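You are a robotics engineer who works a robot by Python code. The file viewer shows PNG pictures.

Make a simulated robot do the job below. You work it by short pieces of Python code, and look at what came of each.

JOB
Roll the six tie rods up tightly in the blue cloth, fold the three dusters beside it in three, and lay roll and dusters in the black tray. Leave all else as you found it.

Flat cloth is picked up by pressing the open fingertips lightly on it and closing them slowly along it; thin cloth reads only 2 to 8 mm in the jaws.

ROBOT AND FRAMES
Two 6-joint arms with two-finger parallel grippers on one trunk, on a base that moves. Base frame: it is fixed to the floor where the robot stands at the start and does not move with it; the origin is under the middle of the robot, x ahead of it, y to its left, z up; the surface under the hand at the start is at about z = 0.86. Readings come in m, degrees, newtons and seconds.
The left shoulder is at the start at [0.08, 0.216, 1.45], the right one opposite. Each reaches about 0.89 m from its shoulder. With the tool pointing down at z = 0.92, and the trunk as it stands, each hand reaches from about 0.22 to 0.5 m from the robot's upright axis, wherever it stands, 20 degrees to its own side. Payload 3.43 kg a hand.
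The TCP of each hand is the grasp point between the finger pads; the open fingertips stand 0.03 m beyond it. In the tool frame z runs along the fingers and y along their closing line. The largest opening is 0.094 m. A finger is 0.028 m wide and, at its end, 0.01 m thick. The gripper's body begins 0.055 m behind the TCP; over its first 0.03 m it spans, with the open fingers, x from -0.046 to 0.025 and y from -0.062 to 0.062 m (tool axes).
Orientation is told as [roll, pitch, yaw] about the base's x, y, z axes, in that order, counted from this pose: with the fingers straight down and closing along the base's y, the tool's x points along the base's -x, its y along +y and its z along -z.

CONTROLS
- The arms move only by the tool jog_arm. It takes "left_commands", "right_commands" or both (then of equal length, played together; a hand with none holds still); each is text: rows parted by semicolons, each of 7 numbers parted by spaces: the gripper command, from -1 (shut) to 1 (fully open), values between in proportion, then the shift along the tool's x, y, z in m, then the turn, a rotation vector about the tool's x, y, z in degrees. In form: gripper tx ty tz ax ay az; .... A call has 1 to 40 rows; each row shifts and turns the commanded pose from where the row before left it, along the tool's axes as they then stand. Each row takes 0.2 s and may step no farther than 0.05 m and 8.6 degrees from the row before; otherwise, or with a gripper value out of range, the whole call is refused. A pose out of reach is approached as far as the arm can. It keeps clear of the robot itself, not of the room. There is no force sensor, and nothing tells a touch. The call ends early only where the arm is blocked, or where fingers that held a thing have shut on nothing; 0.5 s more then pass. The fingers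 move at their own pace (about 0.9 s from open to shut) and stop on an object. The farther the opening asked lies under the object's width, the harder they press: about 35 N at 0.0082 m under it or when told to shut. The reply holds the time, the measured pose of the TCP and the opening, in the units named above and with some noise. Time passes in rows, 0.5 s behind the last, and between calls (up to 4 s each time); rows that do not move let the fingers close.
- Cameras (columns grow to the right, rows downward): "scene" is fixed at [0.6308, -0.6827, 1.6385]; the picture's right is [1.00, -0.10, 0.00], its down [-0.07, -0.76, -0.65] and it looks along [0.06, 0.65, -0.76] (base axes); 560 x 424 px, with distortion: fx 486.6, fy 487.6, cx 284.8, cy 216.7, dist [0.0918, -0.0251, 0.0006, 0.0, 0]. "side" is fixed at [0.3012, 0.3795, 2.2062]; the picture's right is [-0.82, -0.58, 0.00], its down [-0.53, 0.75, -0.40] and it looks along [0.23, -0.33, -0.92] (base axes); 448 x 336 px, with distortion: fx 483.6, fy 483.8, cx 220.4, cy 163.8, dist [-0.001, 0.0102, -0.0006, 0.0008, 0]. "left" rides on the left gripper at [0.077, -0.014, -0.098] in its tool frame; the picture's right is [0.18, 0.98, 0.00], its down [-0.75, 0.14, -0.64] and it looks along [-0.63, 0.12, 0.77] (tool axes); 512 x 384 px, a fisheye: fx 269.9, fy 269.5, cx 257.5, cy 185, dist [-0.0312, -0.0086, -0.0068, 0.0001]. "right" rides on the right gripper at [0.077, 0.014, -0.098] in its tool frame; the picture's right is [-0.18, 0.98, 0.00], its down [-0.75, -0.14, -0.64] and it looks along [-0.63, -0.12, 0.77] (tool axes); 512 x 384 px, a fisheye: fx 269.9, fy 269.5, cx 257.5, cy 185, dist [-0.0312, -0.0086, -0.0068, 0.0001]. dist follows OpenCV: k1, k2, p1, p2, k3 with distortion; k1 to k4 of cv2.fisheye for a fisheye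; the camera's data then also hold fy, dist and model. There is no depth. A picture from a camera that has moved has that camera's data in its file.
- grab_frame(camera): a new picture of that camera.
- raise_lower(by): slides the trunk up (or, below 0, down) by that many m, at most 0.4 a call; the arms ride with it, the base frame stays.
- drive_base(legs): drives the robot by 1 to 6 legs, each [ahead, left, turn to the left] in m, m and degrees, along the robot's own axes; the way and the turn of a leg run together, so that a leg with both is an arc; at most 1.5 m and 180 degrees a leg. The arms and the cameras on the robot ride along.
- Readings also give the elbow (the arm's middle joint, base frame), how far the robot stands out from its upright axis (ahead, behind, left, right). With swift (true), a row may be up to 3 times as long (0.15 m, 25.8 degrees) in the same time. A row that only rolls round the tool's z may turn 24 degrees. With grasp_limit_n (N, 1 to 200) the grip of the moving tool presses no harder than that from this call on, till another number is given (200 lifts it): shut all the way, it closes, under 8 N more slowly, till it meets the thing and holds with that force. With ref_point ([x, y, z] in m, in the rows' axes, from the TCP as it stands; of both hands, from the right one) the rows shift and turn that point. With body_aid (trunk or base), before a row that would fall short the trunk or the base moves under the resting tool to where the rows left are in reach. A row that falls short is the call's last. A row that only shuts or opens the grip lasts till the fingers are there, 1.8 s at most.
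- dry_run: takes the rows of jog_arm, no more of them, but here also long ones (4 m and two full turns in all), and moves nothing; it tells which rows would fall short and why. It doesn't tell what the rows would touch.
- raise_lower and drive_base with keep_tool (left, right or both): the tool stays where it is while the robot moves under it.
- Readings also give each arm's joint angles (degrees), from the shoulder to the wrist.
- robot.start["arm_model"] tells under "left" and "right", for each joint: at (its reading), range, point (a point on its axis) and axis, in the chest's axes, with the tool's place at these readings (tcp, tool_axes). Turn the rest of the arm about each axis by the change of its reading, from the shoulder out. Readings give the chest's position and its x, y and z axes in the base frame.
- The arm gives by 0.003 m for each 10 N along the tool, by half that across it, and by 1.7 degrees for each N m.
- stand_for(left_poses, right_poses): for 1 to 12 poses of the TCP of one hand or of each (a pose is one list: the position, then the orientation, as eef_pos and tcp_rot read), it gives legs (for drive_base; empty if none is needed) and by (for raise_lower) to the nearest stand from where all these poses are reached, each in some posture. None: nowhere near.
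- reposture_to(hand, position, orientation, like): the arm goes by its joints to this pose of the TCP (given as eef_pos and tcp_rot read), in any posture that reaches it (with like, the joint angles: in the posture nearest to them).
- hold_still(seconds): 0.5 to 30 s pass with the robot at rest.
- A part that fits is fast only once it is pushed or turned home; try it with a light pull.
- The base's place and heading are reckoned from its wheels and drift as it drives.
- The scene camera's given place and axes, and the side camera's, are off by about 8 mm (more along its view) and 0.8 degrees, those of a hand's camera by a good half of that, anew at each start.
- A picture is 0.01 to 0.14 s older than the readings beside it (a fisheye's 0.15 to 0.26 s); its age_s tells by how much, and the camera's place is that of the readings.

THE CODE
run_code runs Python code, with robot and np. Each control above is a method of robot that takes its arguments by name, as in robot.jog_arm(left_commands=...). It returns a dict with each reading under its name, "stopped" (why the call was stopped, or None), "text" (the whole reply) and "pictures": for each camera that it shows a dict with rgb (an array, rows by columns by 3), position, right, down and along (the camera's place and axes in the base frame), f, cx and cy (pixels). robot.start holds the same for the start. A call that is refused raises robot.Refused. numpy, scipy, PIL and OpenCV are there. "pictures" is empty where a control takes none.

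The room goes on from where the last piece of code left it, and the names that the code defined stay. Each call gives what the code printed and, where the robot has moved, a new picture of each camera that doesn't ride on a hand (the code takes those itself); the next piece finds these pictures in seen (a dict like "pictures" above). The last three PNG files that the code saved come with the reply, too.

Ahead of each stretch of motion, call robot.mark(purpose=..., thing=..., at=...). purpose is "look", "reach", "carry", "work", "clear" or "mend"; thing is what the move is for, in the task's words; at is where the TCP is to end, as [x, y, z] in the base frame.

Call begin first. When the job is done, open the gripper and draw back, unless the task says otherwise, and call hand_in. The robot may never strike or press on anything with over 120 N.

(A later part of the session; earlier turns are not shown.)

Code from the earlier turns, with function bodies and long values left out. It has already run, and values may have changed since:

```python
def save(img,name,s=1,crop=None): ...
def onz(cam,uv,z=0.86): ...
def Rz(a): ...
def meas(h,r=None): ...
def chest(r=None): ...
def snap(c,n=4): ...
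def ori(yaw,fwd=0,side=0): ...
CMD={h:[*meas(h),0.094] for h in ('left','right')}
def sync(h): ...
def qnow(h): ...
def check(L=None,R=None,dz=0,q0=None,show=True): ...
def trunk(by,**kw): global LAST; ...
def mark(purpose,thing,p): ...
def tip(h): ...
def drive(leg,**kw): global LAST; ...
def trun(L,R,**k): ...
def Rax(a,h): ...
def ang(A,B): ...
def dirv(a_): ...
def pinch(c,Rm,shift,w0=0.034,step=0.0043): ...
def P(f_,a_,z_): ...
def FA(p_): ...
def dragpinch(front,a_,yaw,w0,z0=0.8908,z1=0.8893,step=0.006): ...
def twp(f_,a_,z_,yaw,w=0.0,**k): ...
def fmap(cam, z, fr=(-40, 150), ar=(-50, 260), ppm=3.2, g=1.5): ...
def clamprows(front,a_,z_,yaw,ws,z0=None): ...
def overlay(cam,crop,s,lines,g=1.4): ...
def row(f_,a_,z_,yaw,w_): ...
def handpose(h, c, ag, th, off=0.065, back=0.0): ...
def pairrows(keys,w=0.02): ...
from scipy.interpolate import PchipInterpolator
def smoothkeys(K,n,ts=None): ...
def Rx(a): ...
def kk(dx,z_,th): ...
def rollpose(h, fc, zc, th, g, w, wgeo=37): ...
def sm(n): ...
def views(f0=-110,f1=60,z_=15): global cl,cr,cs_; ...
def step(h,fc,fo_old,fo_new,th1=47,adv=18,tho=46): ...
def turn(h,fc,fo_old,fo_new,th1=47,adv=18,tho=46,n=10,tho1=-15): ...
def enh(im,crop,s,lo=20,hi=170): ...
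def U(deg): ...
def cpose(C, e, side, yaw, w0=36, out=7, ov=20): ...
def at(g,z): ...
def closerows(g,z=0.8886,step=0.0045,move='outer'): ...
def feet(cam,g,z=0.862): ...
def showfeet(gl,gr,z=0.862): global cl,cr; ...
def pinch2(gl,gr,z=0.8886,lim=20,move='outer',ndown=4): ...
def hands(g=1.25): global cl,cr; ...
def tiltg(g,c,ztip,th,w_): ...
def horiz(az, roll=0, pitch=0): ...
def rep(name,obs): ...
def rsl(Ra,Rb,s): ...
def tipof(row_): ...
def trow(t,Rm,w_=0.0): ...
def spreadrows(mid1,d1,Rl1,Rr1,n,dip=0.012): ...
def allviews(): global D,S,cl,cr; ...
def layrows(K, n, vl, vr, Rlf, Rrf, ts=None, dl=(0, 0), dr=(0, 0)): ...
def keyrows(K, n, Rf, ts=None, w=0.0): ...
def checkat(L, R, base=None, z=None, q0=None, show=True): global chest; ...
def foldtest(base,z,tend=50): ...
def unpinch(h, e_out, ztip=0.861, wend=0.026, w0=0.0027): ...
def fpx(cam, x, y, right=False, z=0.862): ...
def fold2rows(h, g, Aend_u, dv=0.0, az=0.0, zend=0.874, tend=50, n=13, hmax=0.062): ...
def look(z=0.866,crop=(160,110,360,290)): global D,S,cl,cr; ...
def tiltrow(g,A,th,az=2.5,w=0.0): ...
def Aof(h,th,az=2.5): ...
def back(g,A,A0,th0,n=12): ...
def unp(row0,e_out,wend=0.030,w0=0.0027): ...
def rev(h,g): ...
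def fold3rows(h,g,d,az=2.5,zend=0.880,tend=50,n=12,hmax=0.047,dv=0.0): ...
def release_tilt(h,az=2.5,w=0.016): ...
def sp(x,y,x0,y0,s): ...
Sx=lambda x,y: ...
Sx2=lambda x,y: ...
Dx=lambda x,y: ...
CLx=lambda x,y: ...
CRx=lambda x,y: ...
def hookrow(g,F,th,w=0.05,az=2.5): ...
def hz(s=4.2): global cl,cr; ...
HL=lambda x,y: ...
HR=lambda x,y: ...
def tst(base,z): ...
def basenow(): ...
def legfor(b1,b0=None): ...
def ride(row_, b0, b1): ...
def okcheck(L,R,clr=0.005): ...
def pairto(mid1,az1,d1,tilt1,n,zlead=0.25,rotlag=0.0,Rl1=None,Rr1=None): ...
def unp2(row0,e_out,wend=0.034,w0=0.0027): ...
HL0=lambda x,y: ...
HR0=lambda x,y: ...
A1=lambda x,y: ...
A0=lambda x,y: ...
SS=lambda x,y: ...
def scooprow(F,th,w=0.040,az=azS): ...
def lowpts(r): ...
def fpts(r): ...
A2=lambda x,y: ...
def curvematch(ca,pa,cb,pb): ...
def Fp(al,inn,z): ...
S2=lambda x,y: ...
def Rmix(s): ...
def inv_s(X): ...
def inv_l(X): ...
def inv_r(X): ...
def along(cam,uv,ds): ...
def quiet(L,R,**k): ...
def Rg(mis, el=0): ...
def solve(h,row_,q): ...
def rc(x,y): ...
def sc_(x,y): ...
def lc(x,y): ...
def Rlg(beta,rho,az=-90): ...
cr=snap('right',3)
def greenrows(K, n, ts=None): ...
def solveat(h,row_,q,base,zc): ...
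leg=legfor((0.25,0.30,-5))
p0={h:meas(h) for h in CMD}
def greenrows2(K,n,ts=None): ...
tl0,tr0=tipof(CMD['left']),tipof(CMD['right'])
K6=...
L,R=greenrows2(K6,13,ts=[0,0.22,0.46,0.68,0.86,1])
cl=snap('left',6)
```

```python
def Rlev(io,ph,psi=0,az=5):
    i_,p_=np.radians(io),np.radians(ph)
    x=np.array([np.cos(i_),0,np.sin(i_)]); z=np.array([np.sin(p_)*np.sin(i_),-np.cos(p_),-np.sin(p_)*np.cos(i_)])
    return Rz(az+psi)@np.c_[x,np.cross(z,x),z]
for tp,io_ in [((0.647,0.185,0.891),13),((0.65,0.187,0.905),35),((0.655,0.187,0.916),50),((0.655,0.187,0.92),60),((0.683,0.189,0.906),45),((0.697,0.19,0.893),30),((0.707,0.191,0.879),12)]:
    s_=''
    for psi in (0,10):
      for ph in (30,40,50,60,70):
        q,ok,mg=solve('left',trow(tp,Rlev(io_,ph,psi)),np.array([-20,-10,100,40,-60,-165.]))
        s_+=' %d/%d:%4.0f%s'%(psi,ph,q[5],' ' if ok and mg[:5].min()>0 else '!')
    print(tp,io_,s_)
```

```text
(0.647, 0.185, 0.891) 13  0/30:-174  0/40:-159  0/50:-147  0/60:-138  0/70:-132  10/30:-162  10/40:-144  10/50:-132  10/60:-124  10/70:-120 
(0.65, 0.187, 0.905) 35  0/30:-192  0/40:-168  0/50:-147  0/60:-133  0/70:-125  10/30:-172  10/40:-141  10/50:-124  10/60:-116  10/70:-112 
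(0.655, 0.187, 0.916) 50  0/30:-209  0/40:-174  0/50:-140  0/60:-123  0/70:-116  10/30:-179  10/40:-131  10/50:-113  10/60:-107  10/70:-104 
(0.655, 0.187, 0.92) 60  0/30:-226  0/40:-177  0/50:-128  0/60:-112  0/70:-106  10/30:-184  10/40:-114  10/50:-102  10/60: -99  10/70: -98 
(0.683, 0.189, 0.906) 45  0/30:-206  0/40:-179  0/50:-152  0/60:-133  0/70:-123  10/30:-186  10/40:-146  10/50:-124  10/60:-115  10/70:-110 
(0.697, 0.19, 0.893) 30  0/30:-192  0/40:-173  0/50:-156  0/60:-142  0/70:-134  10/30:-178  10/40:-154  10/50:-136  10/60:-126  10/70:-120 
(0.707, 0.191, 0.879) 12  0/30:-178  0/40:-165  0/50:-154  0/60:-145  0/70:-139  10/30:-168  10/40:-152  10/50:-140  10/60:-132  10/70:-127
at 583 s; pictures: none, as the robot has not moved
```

```python
def levrows(K,n,ts=None,R0l=None):
    # K: ur,vr,zr,tilt_r, ul,vl,zl,iota,phi,psi
    K=np.array(K,float)
    if ts is None: ts=np.linspace(0,1,len(K))
    Q=PchipInterpolator(ts,K)(sm(n))
    return [trow(q[4:7],Rlev(q[7],q[8],q[9])) for q in Q],[trow(q[:3],Rz(5)@ori(90,q[3])) for q in Q]
from scipy.optimize import least_squares
x0=least_squares(lambda x:(Rlev(*x)-CMD['left'][1]).ravel(),[13,33,5]).x; print(x0)
K7=[[*tipof(CMD['right']),18,*tipof(CMD['left']),*x0],
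    [0.664,-0.050,0.929,17,0.649,0.187,0.906,33,39,6],
    [0.670,-0.050,0.931,15,0.656,0.189,0.916,54,43,2]]
L,R=levrows(K7,8)
okcheck(L,R); print([round(float(np.linalg.norm(tipof(a)-tipof(b))),3) for a,b in zip(L,R)])
mark('work','first fold of the green duster',L[-1][0])
trun(L,R,grasp_limit_n=25)
look(0.862,(230,170,410,370))
```

```text
[13.2096 35.057  -4.1096]
left n 8 margins [ 66.  46.  35. 119.  57.   4.] bad [] maxstep 9 q end [ -41.  -20.  110.    1.  -24. -153.]
right n 8 margins [ 86.  61.  25. 155.   9.  54.] bad [] maxstep 1 q end [  19.   -1.  120.    7. -106. -116.]
arm clearance 0.184 at row 6
[0.239, 0.238, 0.238, 0.239, 0.239, 0.239, 0.24, 0.24]
left joints allow a turn about the tool's z of: [20.0, -320.0]
right joints allow a turn about the tool's z of: [280.0, -50.0]
left [0.637  0.2088 0.9268] rpy [  47.1   54.  -173.1] w 0.0019 err mm [ 0.1  0.  -1.2] deg 0.2 q [ -41.  -20.  110.    2.  -23. -154.]
right [ 0.6616 -0.0503  0.9597] rpy [-15.1   0.2  95. ] w 0.0019 err mm [-0.7  0.4 -0.3] deg 0.2 q [  19.   -2.  120.    7. -105. -116.]
t 585.5 chest [0.25  0.298 1.4  ]
at 586 s; pictures: scene, side, top.png, hands.png, sc.png
```

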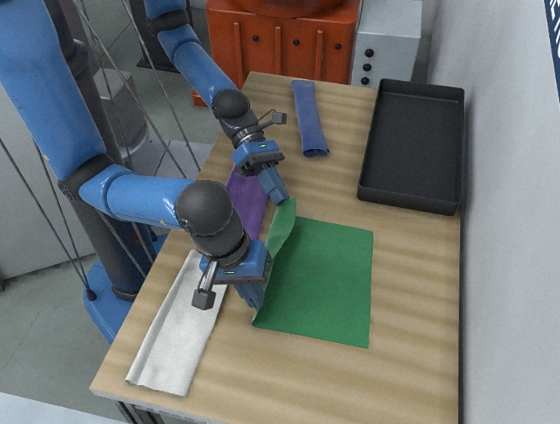

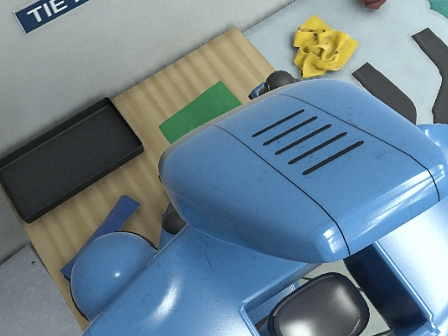

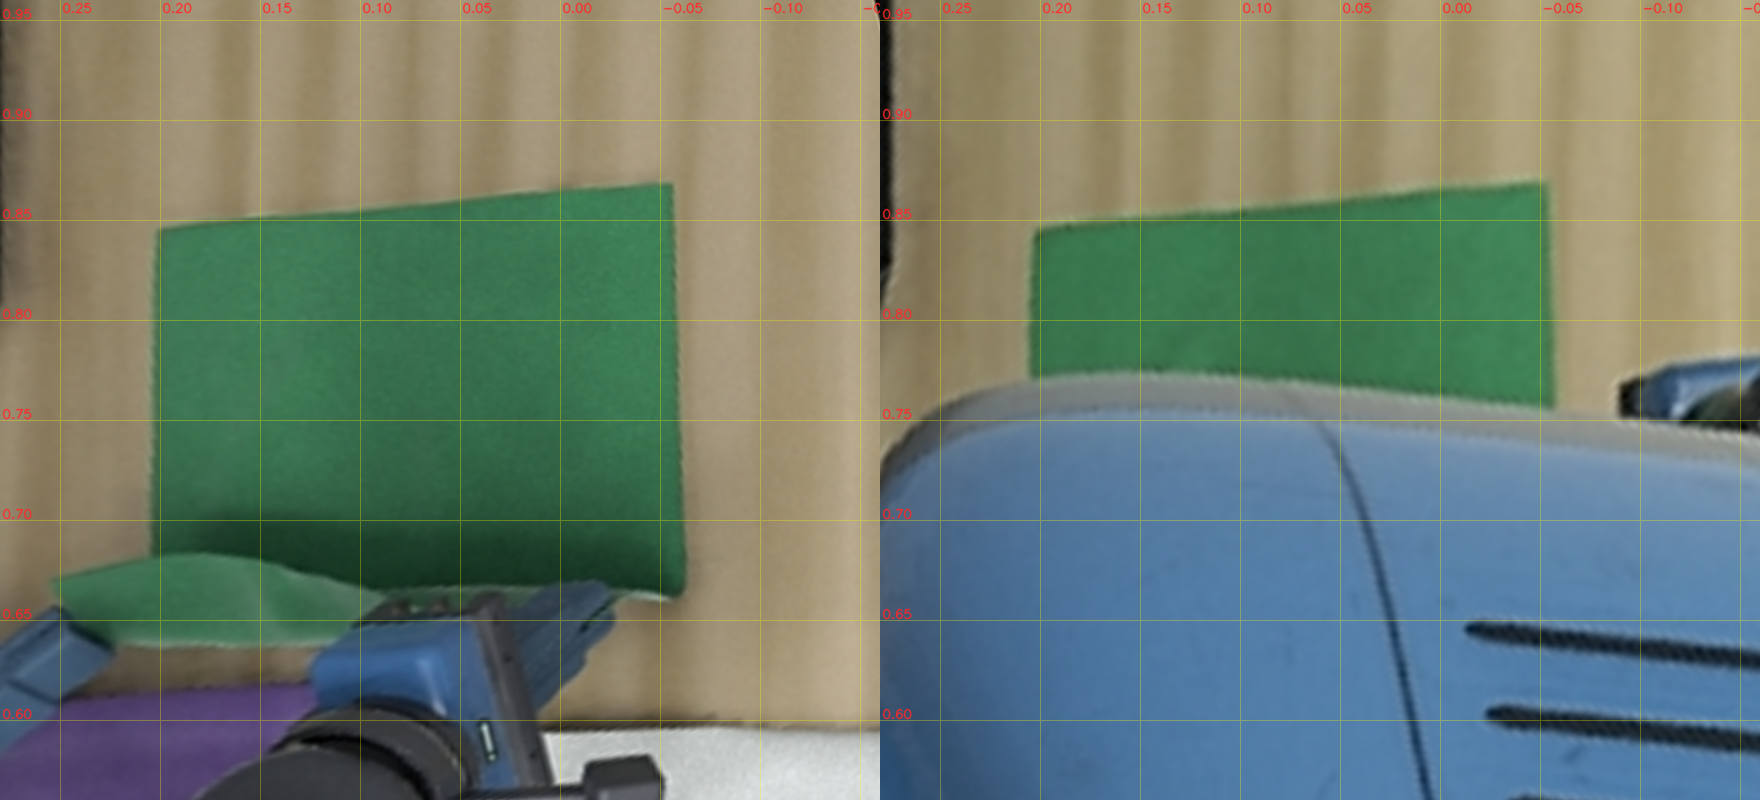

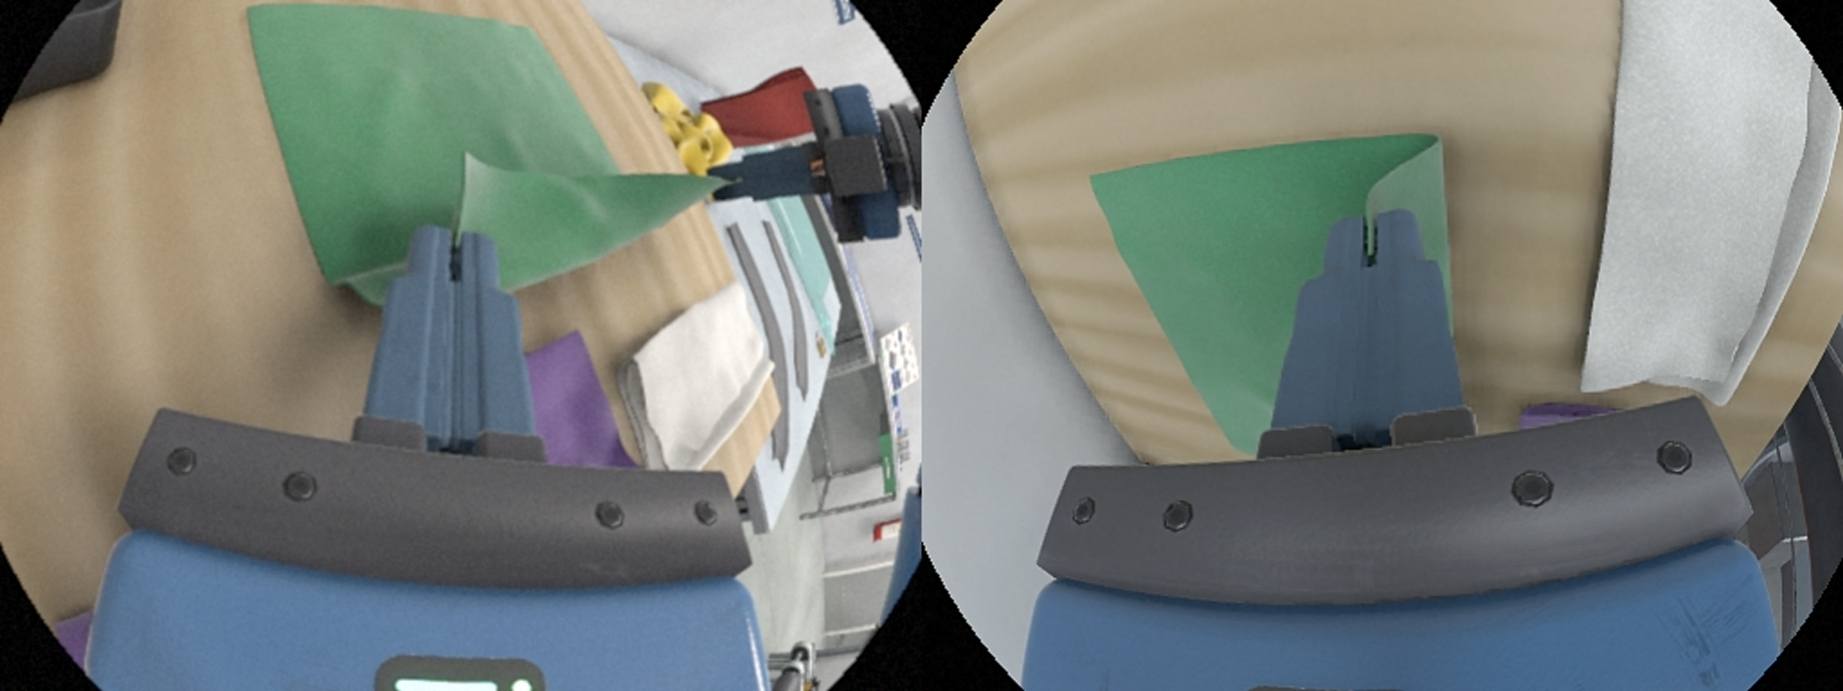

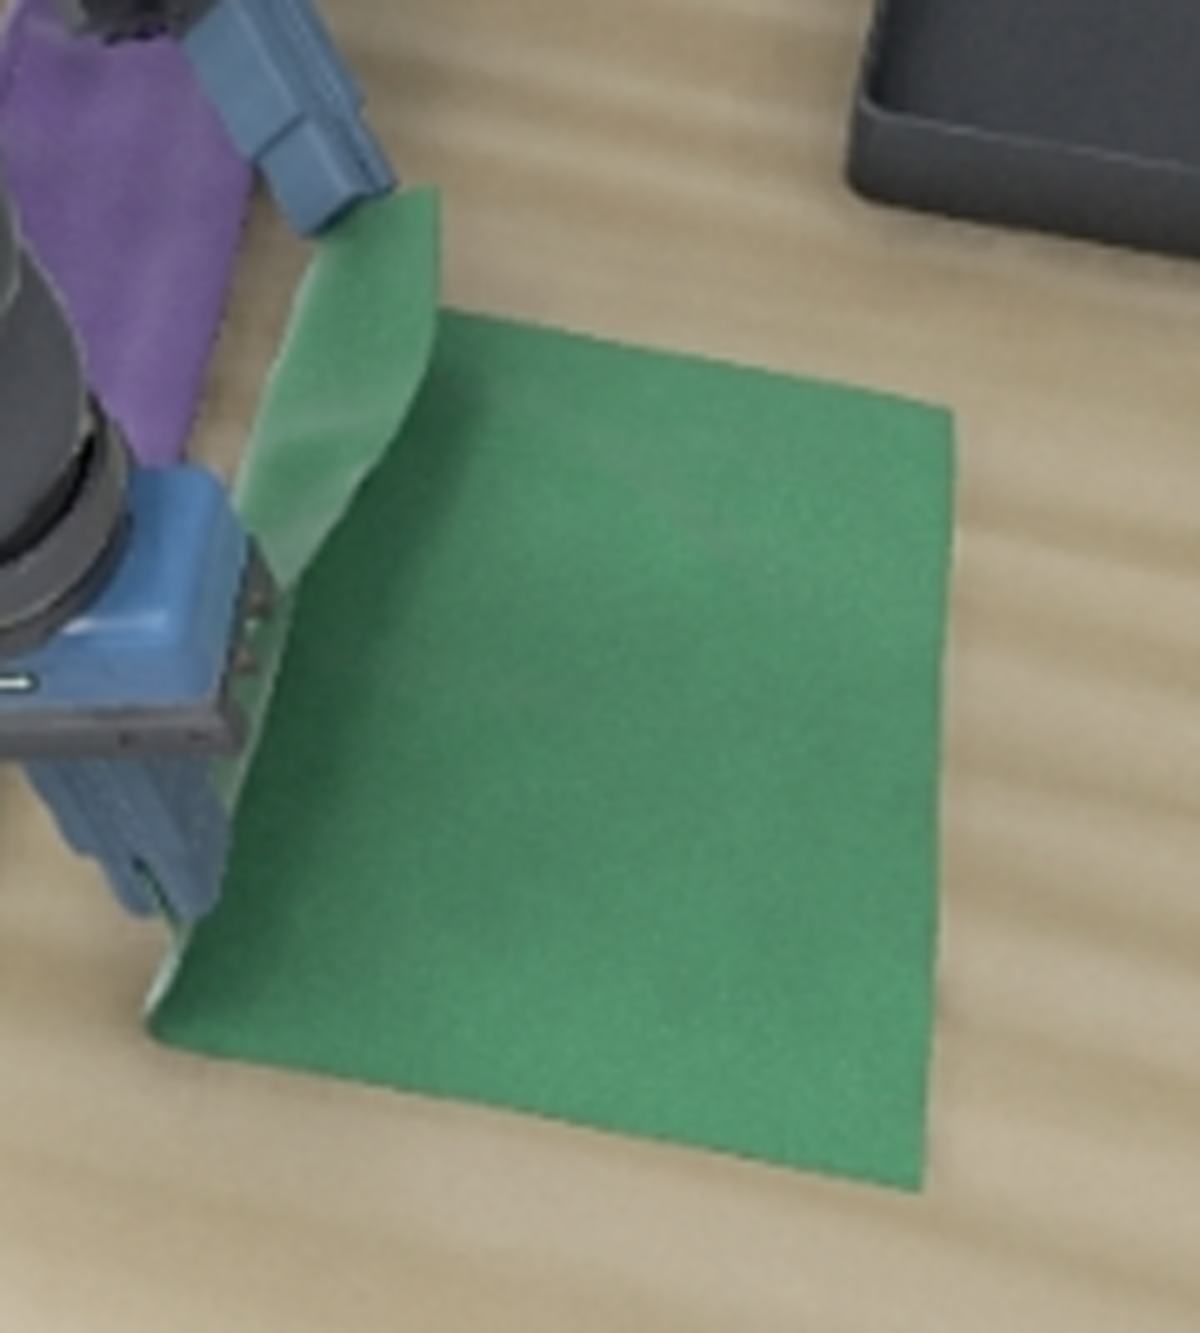

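```python
cl=snap('left',8); S=snap('scene',8)
save(enh(cl['rgb'],(160,70,330,190),9,10,170),'b.png')
save(enh(S['rgb'],(255,185,325,275),12,20,200),'a.png')
for x,y in [(248,8),(300,210),(325,275),(335,285),(347,286),(365,300),(380,306)]:
    print((x,y),[onz(cl,sp(x,y,0,0,1.8),z_).round(4) for z_ in (0.862,0.87,0.88)])
print(cl['position'])
```

```text
(248, 8) [array([0.8408, 0.2004, 0.862 ]), array([0.8304, 0.2046, 0.87  ]), array([0.8174, 0.2099, 0.88  ])]
(300, 210) [array([0.7078, 0.2047, 0.862 ]), array([0.7039, 0.2087, 0.87  ]), array([0.699 , 0.2137, 0.88  ])]
(325, 275) [array([0.6782, 0.204 , 0.862 ]), array([0.6758, 0.208 , 0.87  ]), array([0.6727, 0.213 , 0.88  ])]
(335, 285) [array([0.6733, 0.2014, 0.862 ]), array([0.6711, 0.2056, 0.87  ]), array([0.6683, 0.2107, 0.88  ])]
(347, 286) [array([0.6716, 0.1966, 0.862 ]), array([0.6695, 0.201 , 0.87  ]), array([0.6668, 0.2064, 0.88  ])]
(365, 300) [array([0.6642, 0.1913, 0.862 ]), array([0.6624, 0.1959, 0.87  ]), array([0.6602, 0.2017, 0.88  ])]
(380, 306) [array([0.6601, 0.1859, 0.862 ]), array([0.6586, 0.1908, 0.87  ]), array([0.6566, 0.1969, 0.88  ])]
[0.6281 0.2862 1.0258]
at 586 s; pictures: b.png, a.png
```

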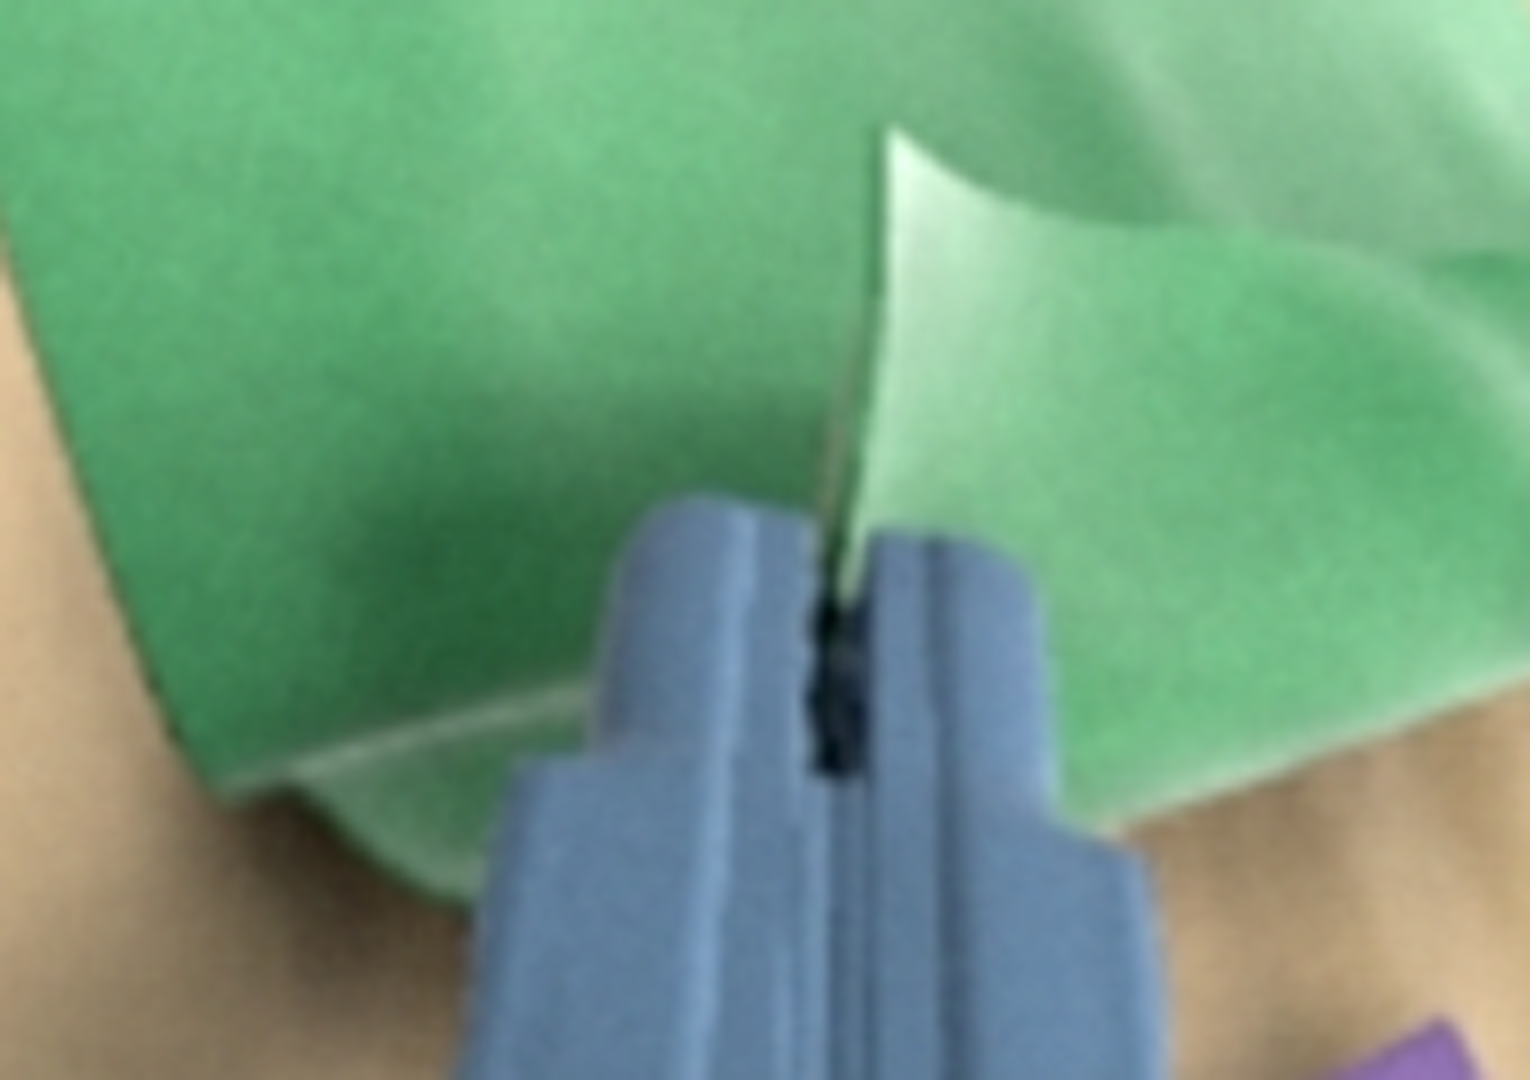

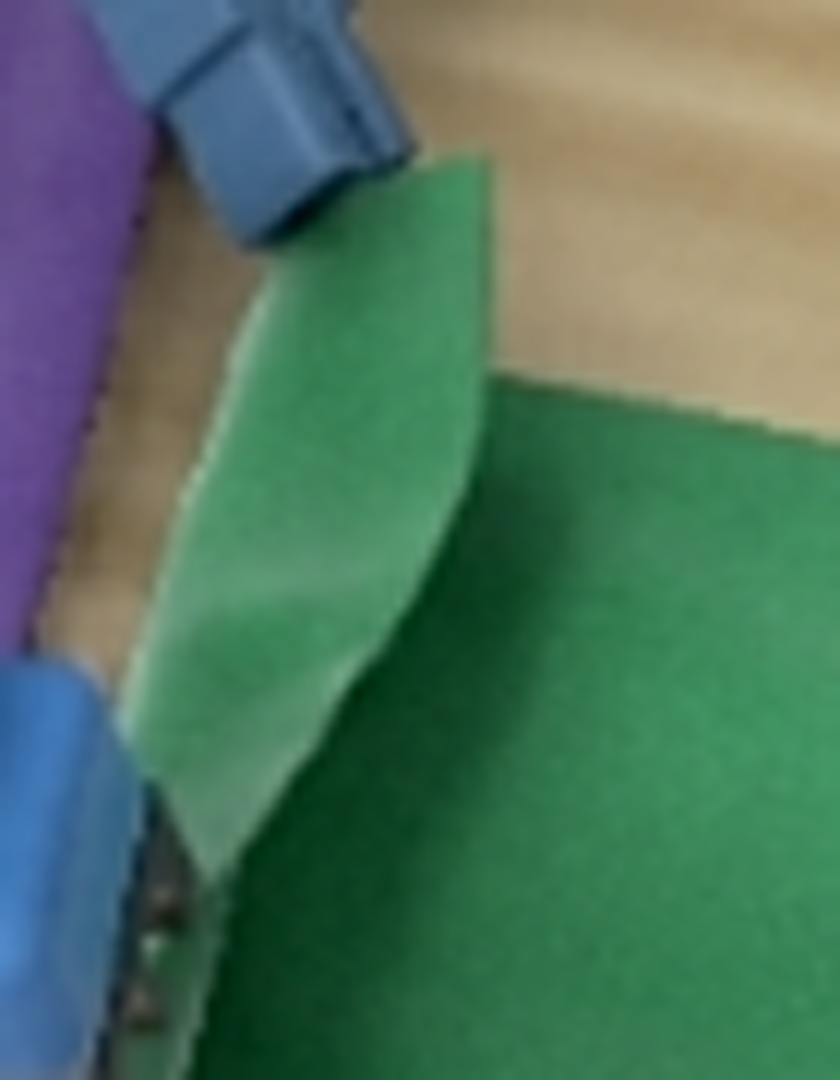

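```python
def lowest(row_):
    p_,Rm,_=row_; pts=[[x,y,z] for x in (-0.025,0.025) for y in (-0.062,0.062) for z in (-0.055,-0.085)]+[[-0.046,y,z] for y in (-0.025,0.025) for z in (-0.055,-0.10)]
    pts+=[[0.048*np.cos(a),0.048*np.sin(a),z] for a in np.arange(0,6.28,0.5) for z in (-0.14,-0.24)]
    Q=p_+np.array(pts)@Rm.T; return Q[Q[:,2].argmin()]
K8=[K7[-1],
    [0.668,-0.050,0.932,16,0.648,0.188,0.936,66,48,2],
    [0.660,-0.050,0.931,18,0.627,0.187,0.932,70,52,2],
    [0.655,-0.050,0.928,19,0.612,0.186,0.918,68,54,2],
    [0.660,-0.050,0.929,18,0.624,0.187,0.915,68,54,2],
    [0.666,-0.050,0.930,16,0.640,0.188,0.916,68,52,2]]
L,R=levrows(K8,12,ts=[0,0.25,0.48,0.68,0.84,1])
check(L,R); print([round(float(np.linalg.norm(tipof(a)-tipof(b))),3) for a,b in zip(L,R)])
q=qnow('left')
for r_ in L:
    q,ok,mg=solve('left',r_,q); print(q.round(0),lowest(r_).round(3))
```

```text
left n 12 margins [41. 44. 36. 96. 74. 28.] bad [] maxstep 15 q end [-57. -20. 106. -64. -31. -97.]
right n 12 margins [ 85.  60.  23. 154.  10.  54.] bad [] maxstep 1 q end [  20.   -3.  121.    8. -104. -117.]
arm clearance 0.148 at row 7
[0.239, 0.239, 0.239, 0.239, 0.239, 0.239, 0.24, 0.24, 0.24, 0.24, 0.24, 0.24]
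[ -43.  -21.  111.  -11.  -22. -144.] [0.587 0.259 0.907]
[ -46.  -21.  111.  -26.  -22. -132.] [0.584 0.258 0.911]
[ -50.  -21.  111.  -41.  -23. -119.] [0.58  0.256 0.913]
[ -53.  -21.  110.  -53.  -26. -108.] [0.574 0.254 0.912]
[-58. -22. 109. -63. -31. -99.] [0.563 0.252 0.909]
[-62. -22. 108. -67. -35. -95.] [0.552 0.25  0.906]
[-65. -21. 108. -68. -39. -92.] [0.541 0.248 0.9  ]
[-66. -21. 107. -68. -41. -91.] [0.537 0.247 0.895]
[-64. -21. 106. -67. -39. -92.] [0.544 0.248 0.893]
[-62. -21. 106. -66. -37. -93.] [0.551 0.249 0.893]
[-60. -20. 106. -65. -34. -95.] [0.559 0.25  0.892]
[-57. -20. 106. -64. -31. -97.] [0.567 0.252 0.893]
at 586 s; pictures: none, as the robot has not moved
```

```python
L,R=levrows(K8[:4],9,ts=[0,0.37,0.7,1])
okcheck(L,R)
mark('mend','pleat in the green duster',L[-1][0])
trun(L,R,grasp_limit_n=25)
look(0.862,(230,170,410,370))
```

```text
left n 9 margins [41. 44. 36. 96. 74. 27.] bad [] maxstep 15 q end [-66. -21. 107. -68. -41. -91.]
right n 9 margins [ 85.  60.  23. 154.  10.  54.] bad [] maxstep 1 q end [  22.   -6.  124.   10. -101. -118.]
arm clearance 0.147 at row 8
left hand out of reach, approached as far as the arm can: row 8 (row 8: the arm would meet the robot's body; short by 0.007 m and 1.0 degrees)
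left joints allow a turn about the tool's z of: [70.0, -260.0]
right joints allow a turn about the tool's z of: [290.0, -50.0]
left [0.5991 0.2019 0.9367] rpy [  37.6   70.  -173.1] w 0.0019 err mm [11.6  1.1  9.6] deg 2.6 q [-62. -22. 108. -68. -36. -94.]
right [ 0.6463 -0.051   0.9577] rpy [-18.7  -0.1  95. ] w 0.0019 err mm [ 1.  -0.2  1.3] deg 0.3 q [  22.   -6.  124.   10. -102. -118.]
t 587.3 chest [0.251 0.297 1.4  ]
at 588 s; pictures: scene, side, top.png, hands.png, sc.png
```

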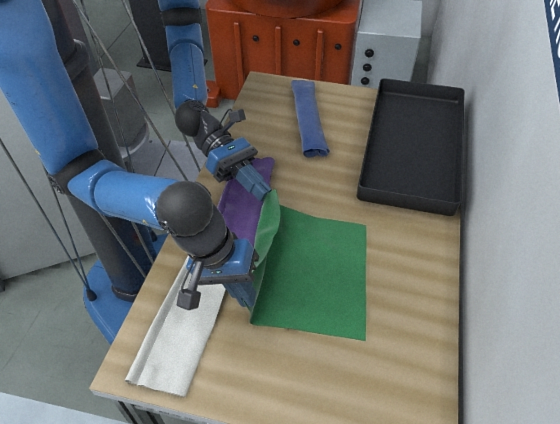

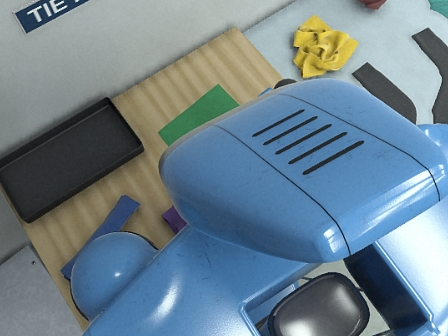

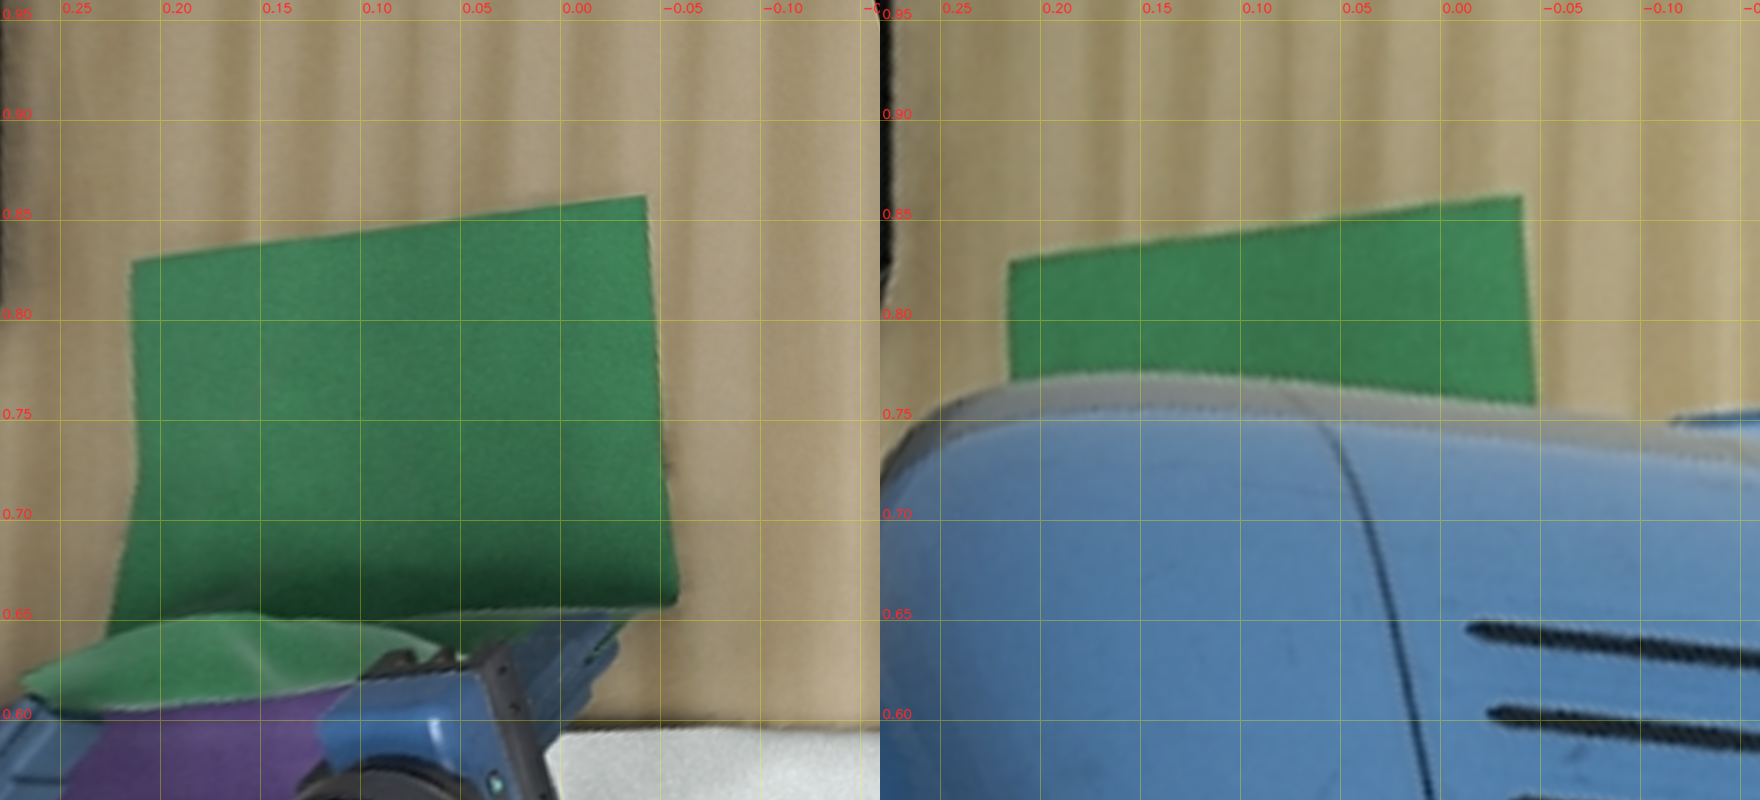

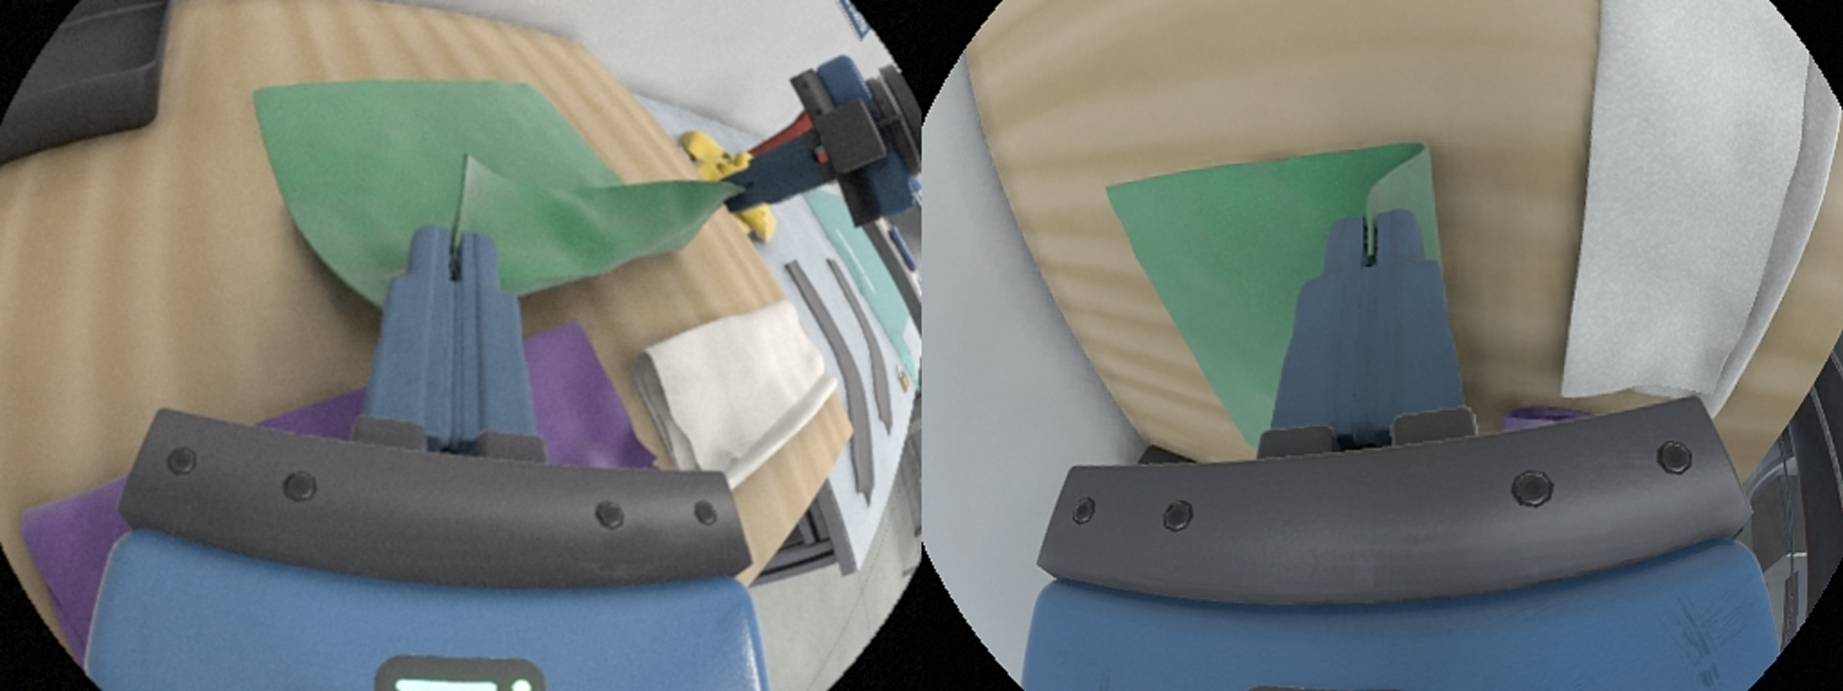

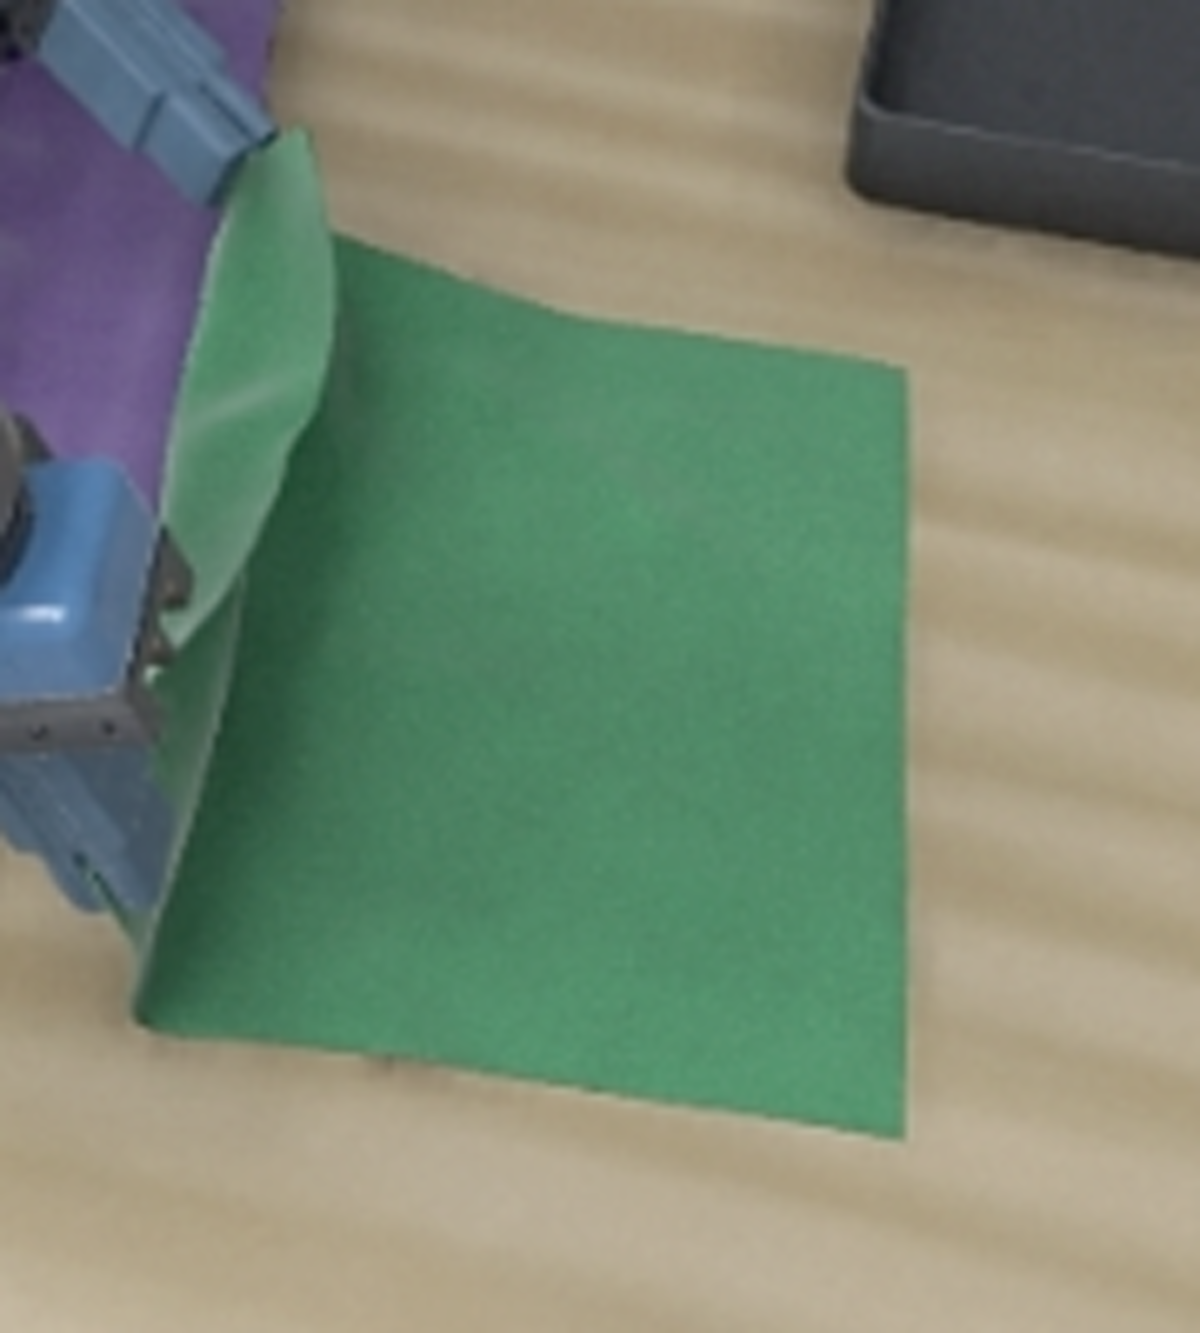

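```python
sync('left'); sync('right')
x0=least_squares(lambda x:(Rlev(*x)-CMD['left'][1]).ravel(),[68,54,2]).x; print(x0, tipof(CMD['left']))
print('G2',onz(cl,sp(254,92,0,0,1.8),0.862).round(4),'G3',onz(cr,sp(1106-921.6,188,0,0,1.8),0.862).round(4))
K9=[[*tipof(CMD['right']),18.7,*tipof(CMD['left']),*x0],
    [0.658,-0.049,0.928,18,0.627,0.188,0.917,69,51,2],
    [0.660,-0.049,0.927,17,0.632,0.189,0.910,67,50,2]]
L,R=levrows(K9,5)
okcheck(L,R); print([lowest(r_).round(3) for r_ in L[-2:]])
mark('work','first fold of the green duster',L[-1][0])
trun(L,R,grasp_limit_n=25)
look(0.862,(230,170,410,370))
```

```text
[70.     52.4     1.8792] [0.6235 0.1864 0.9286]
G2 [0.8223 0.2133 0.862 ] G3 [ 0.8586 -0.0429  0.862 ]
left n 5 margins [46. 44. 40. 96. 81. 76.] bad [] maxstep 2 q end [-57. -22. 106. -63. -28. -96.]
right n 5 margins [ 85.  61.  24. 154.  12.  54.] bad [] maxstep 0 q end [  21.   -4.  122.    9. -103. -117.]
arm clearance 0.157 at row 0
[array([0.559, 0.254, 0.888]), array([0.56 , 0.255, 0.887])]
left joints allow a turn about the tool's z of: [70.0, -270.0]
right joints allow a turn about the tool's z of: [290.0, -50.0]
left [0.6084 0.2053 0.9187] rpy [  39.9   67.2 -172.6] w 0.0019 err mm [-0.3 -0.3 -0.3] deg 0.5 q [-57. -22. 106. -64. -29. -95.]
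right [ 0.6509 -0.0497  0.9555] rpy [-16.9   0.2  95. ] w 0.0019 err mm [-0.3  0.  -0.2] deg 0.2 q [  20.   -4.  122.    8. -103. -117.]
t 588.8 chest [0.25  0.298 1.4  ]
at 589 s; pictures: scene, side, top.png, hands.png, sc.png
```

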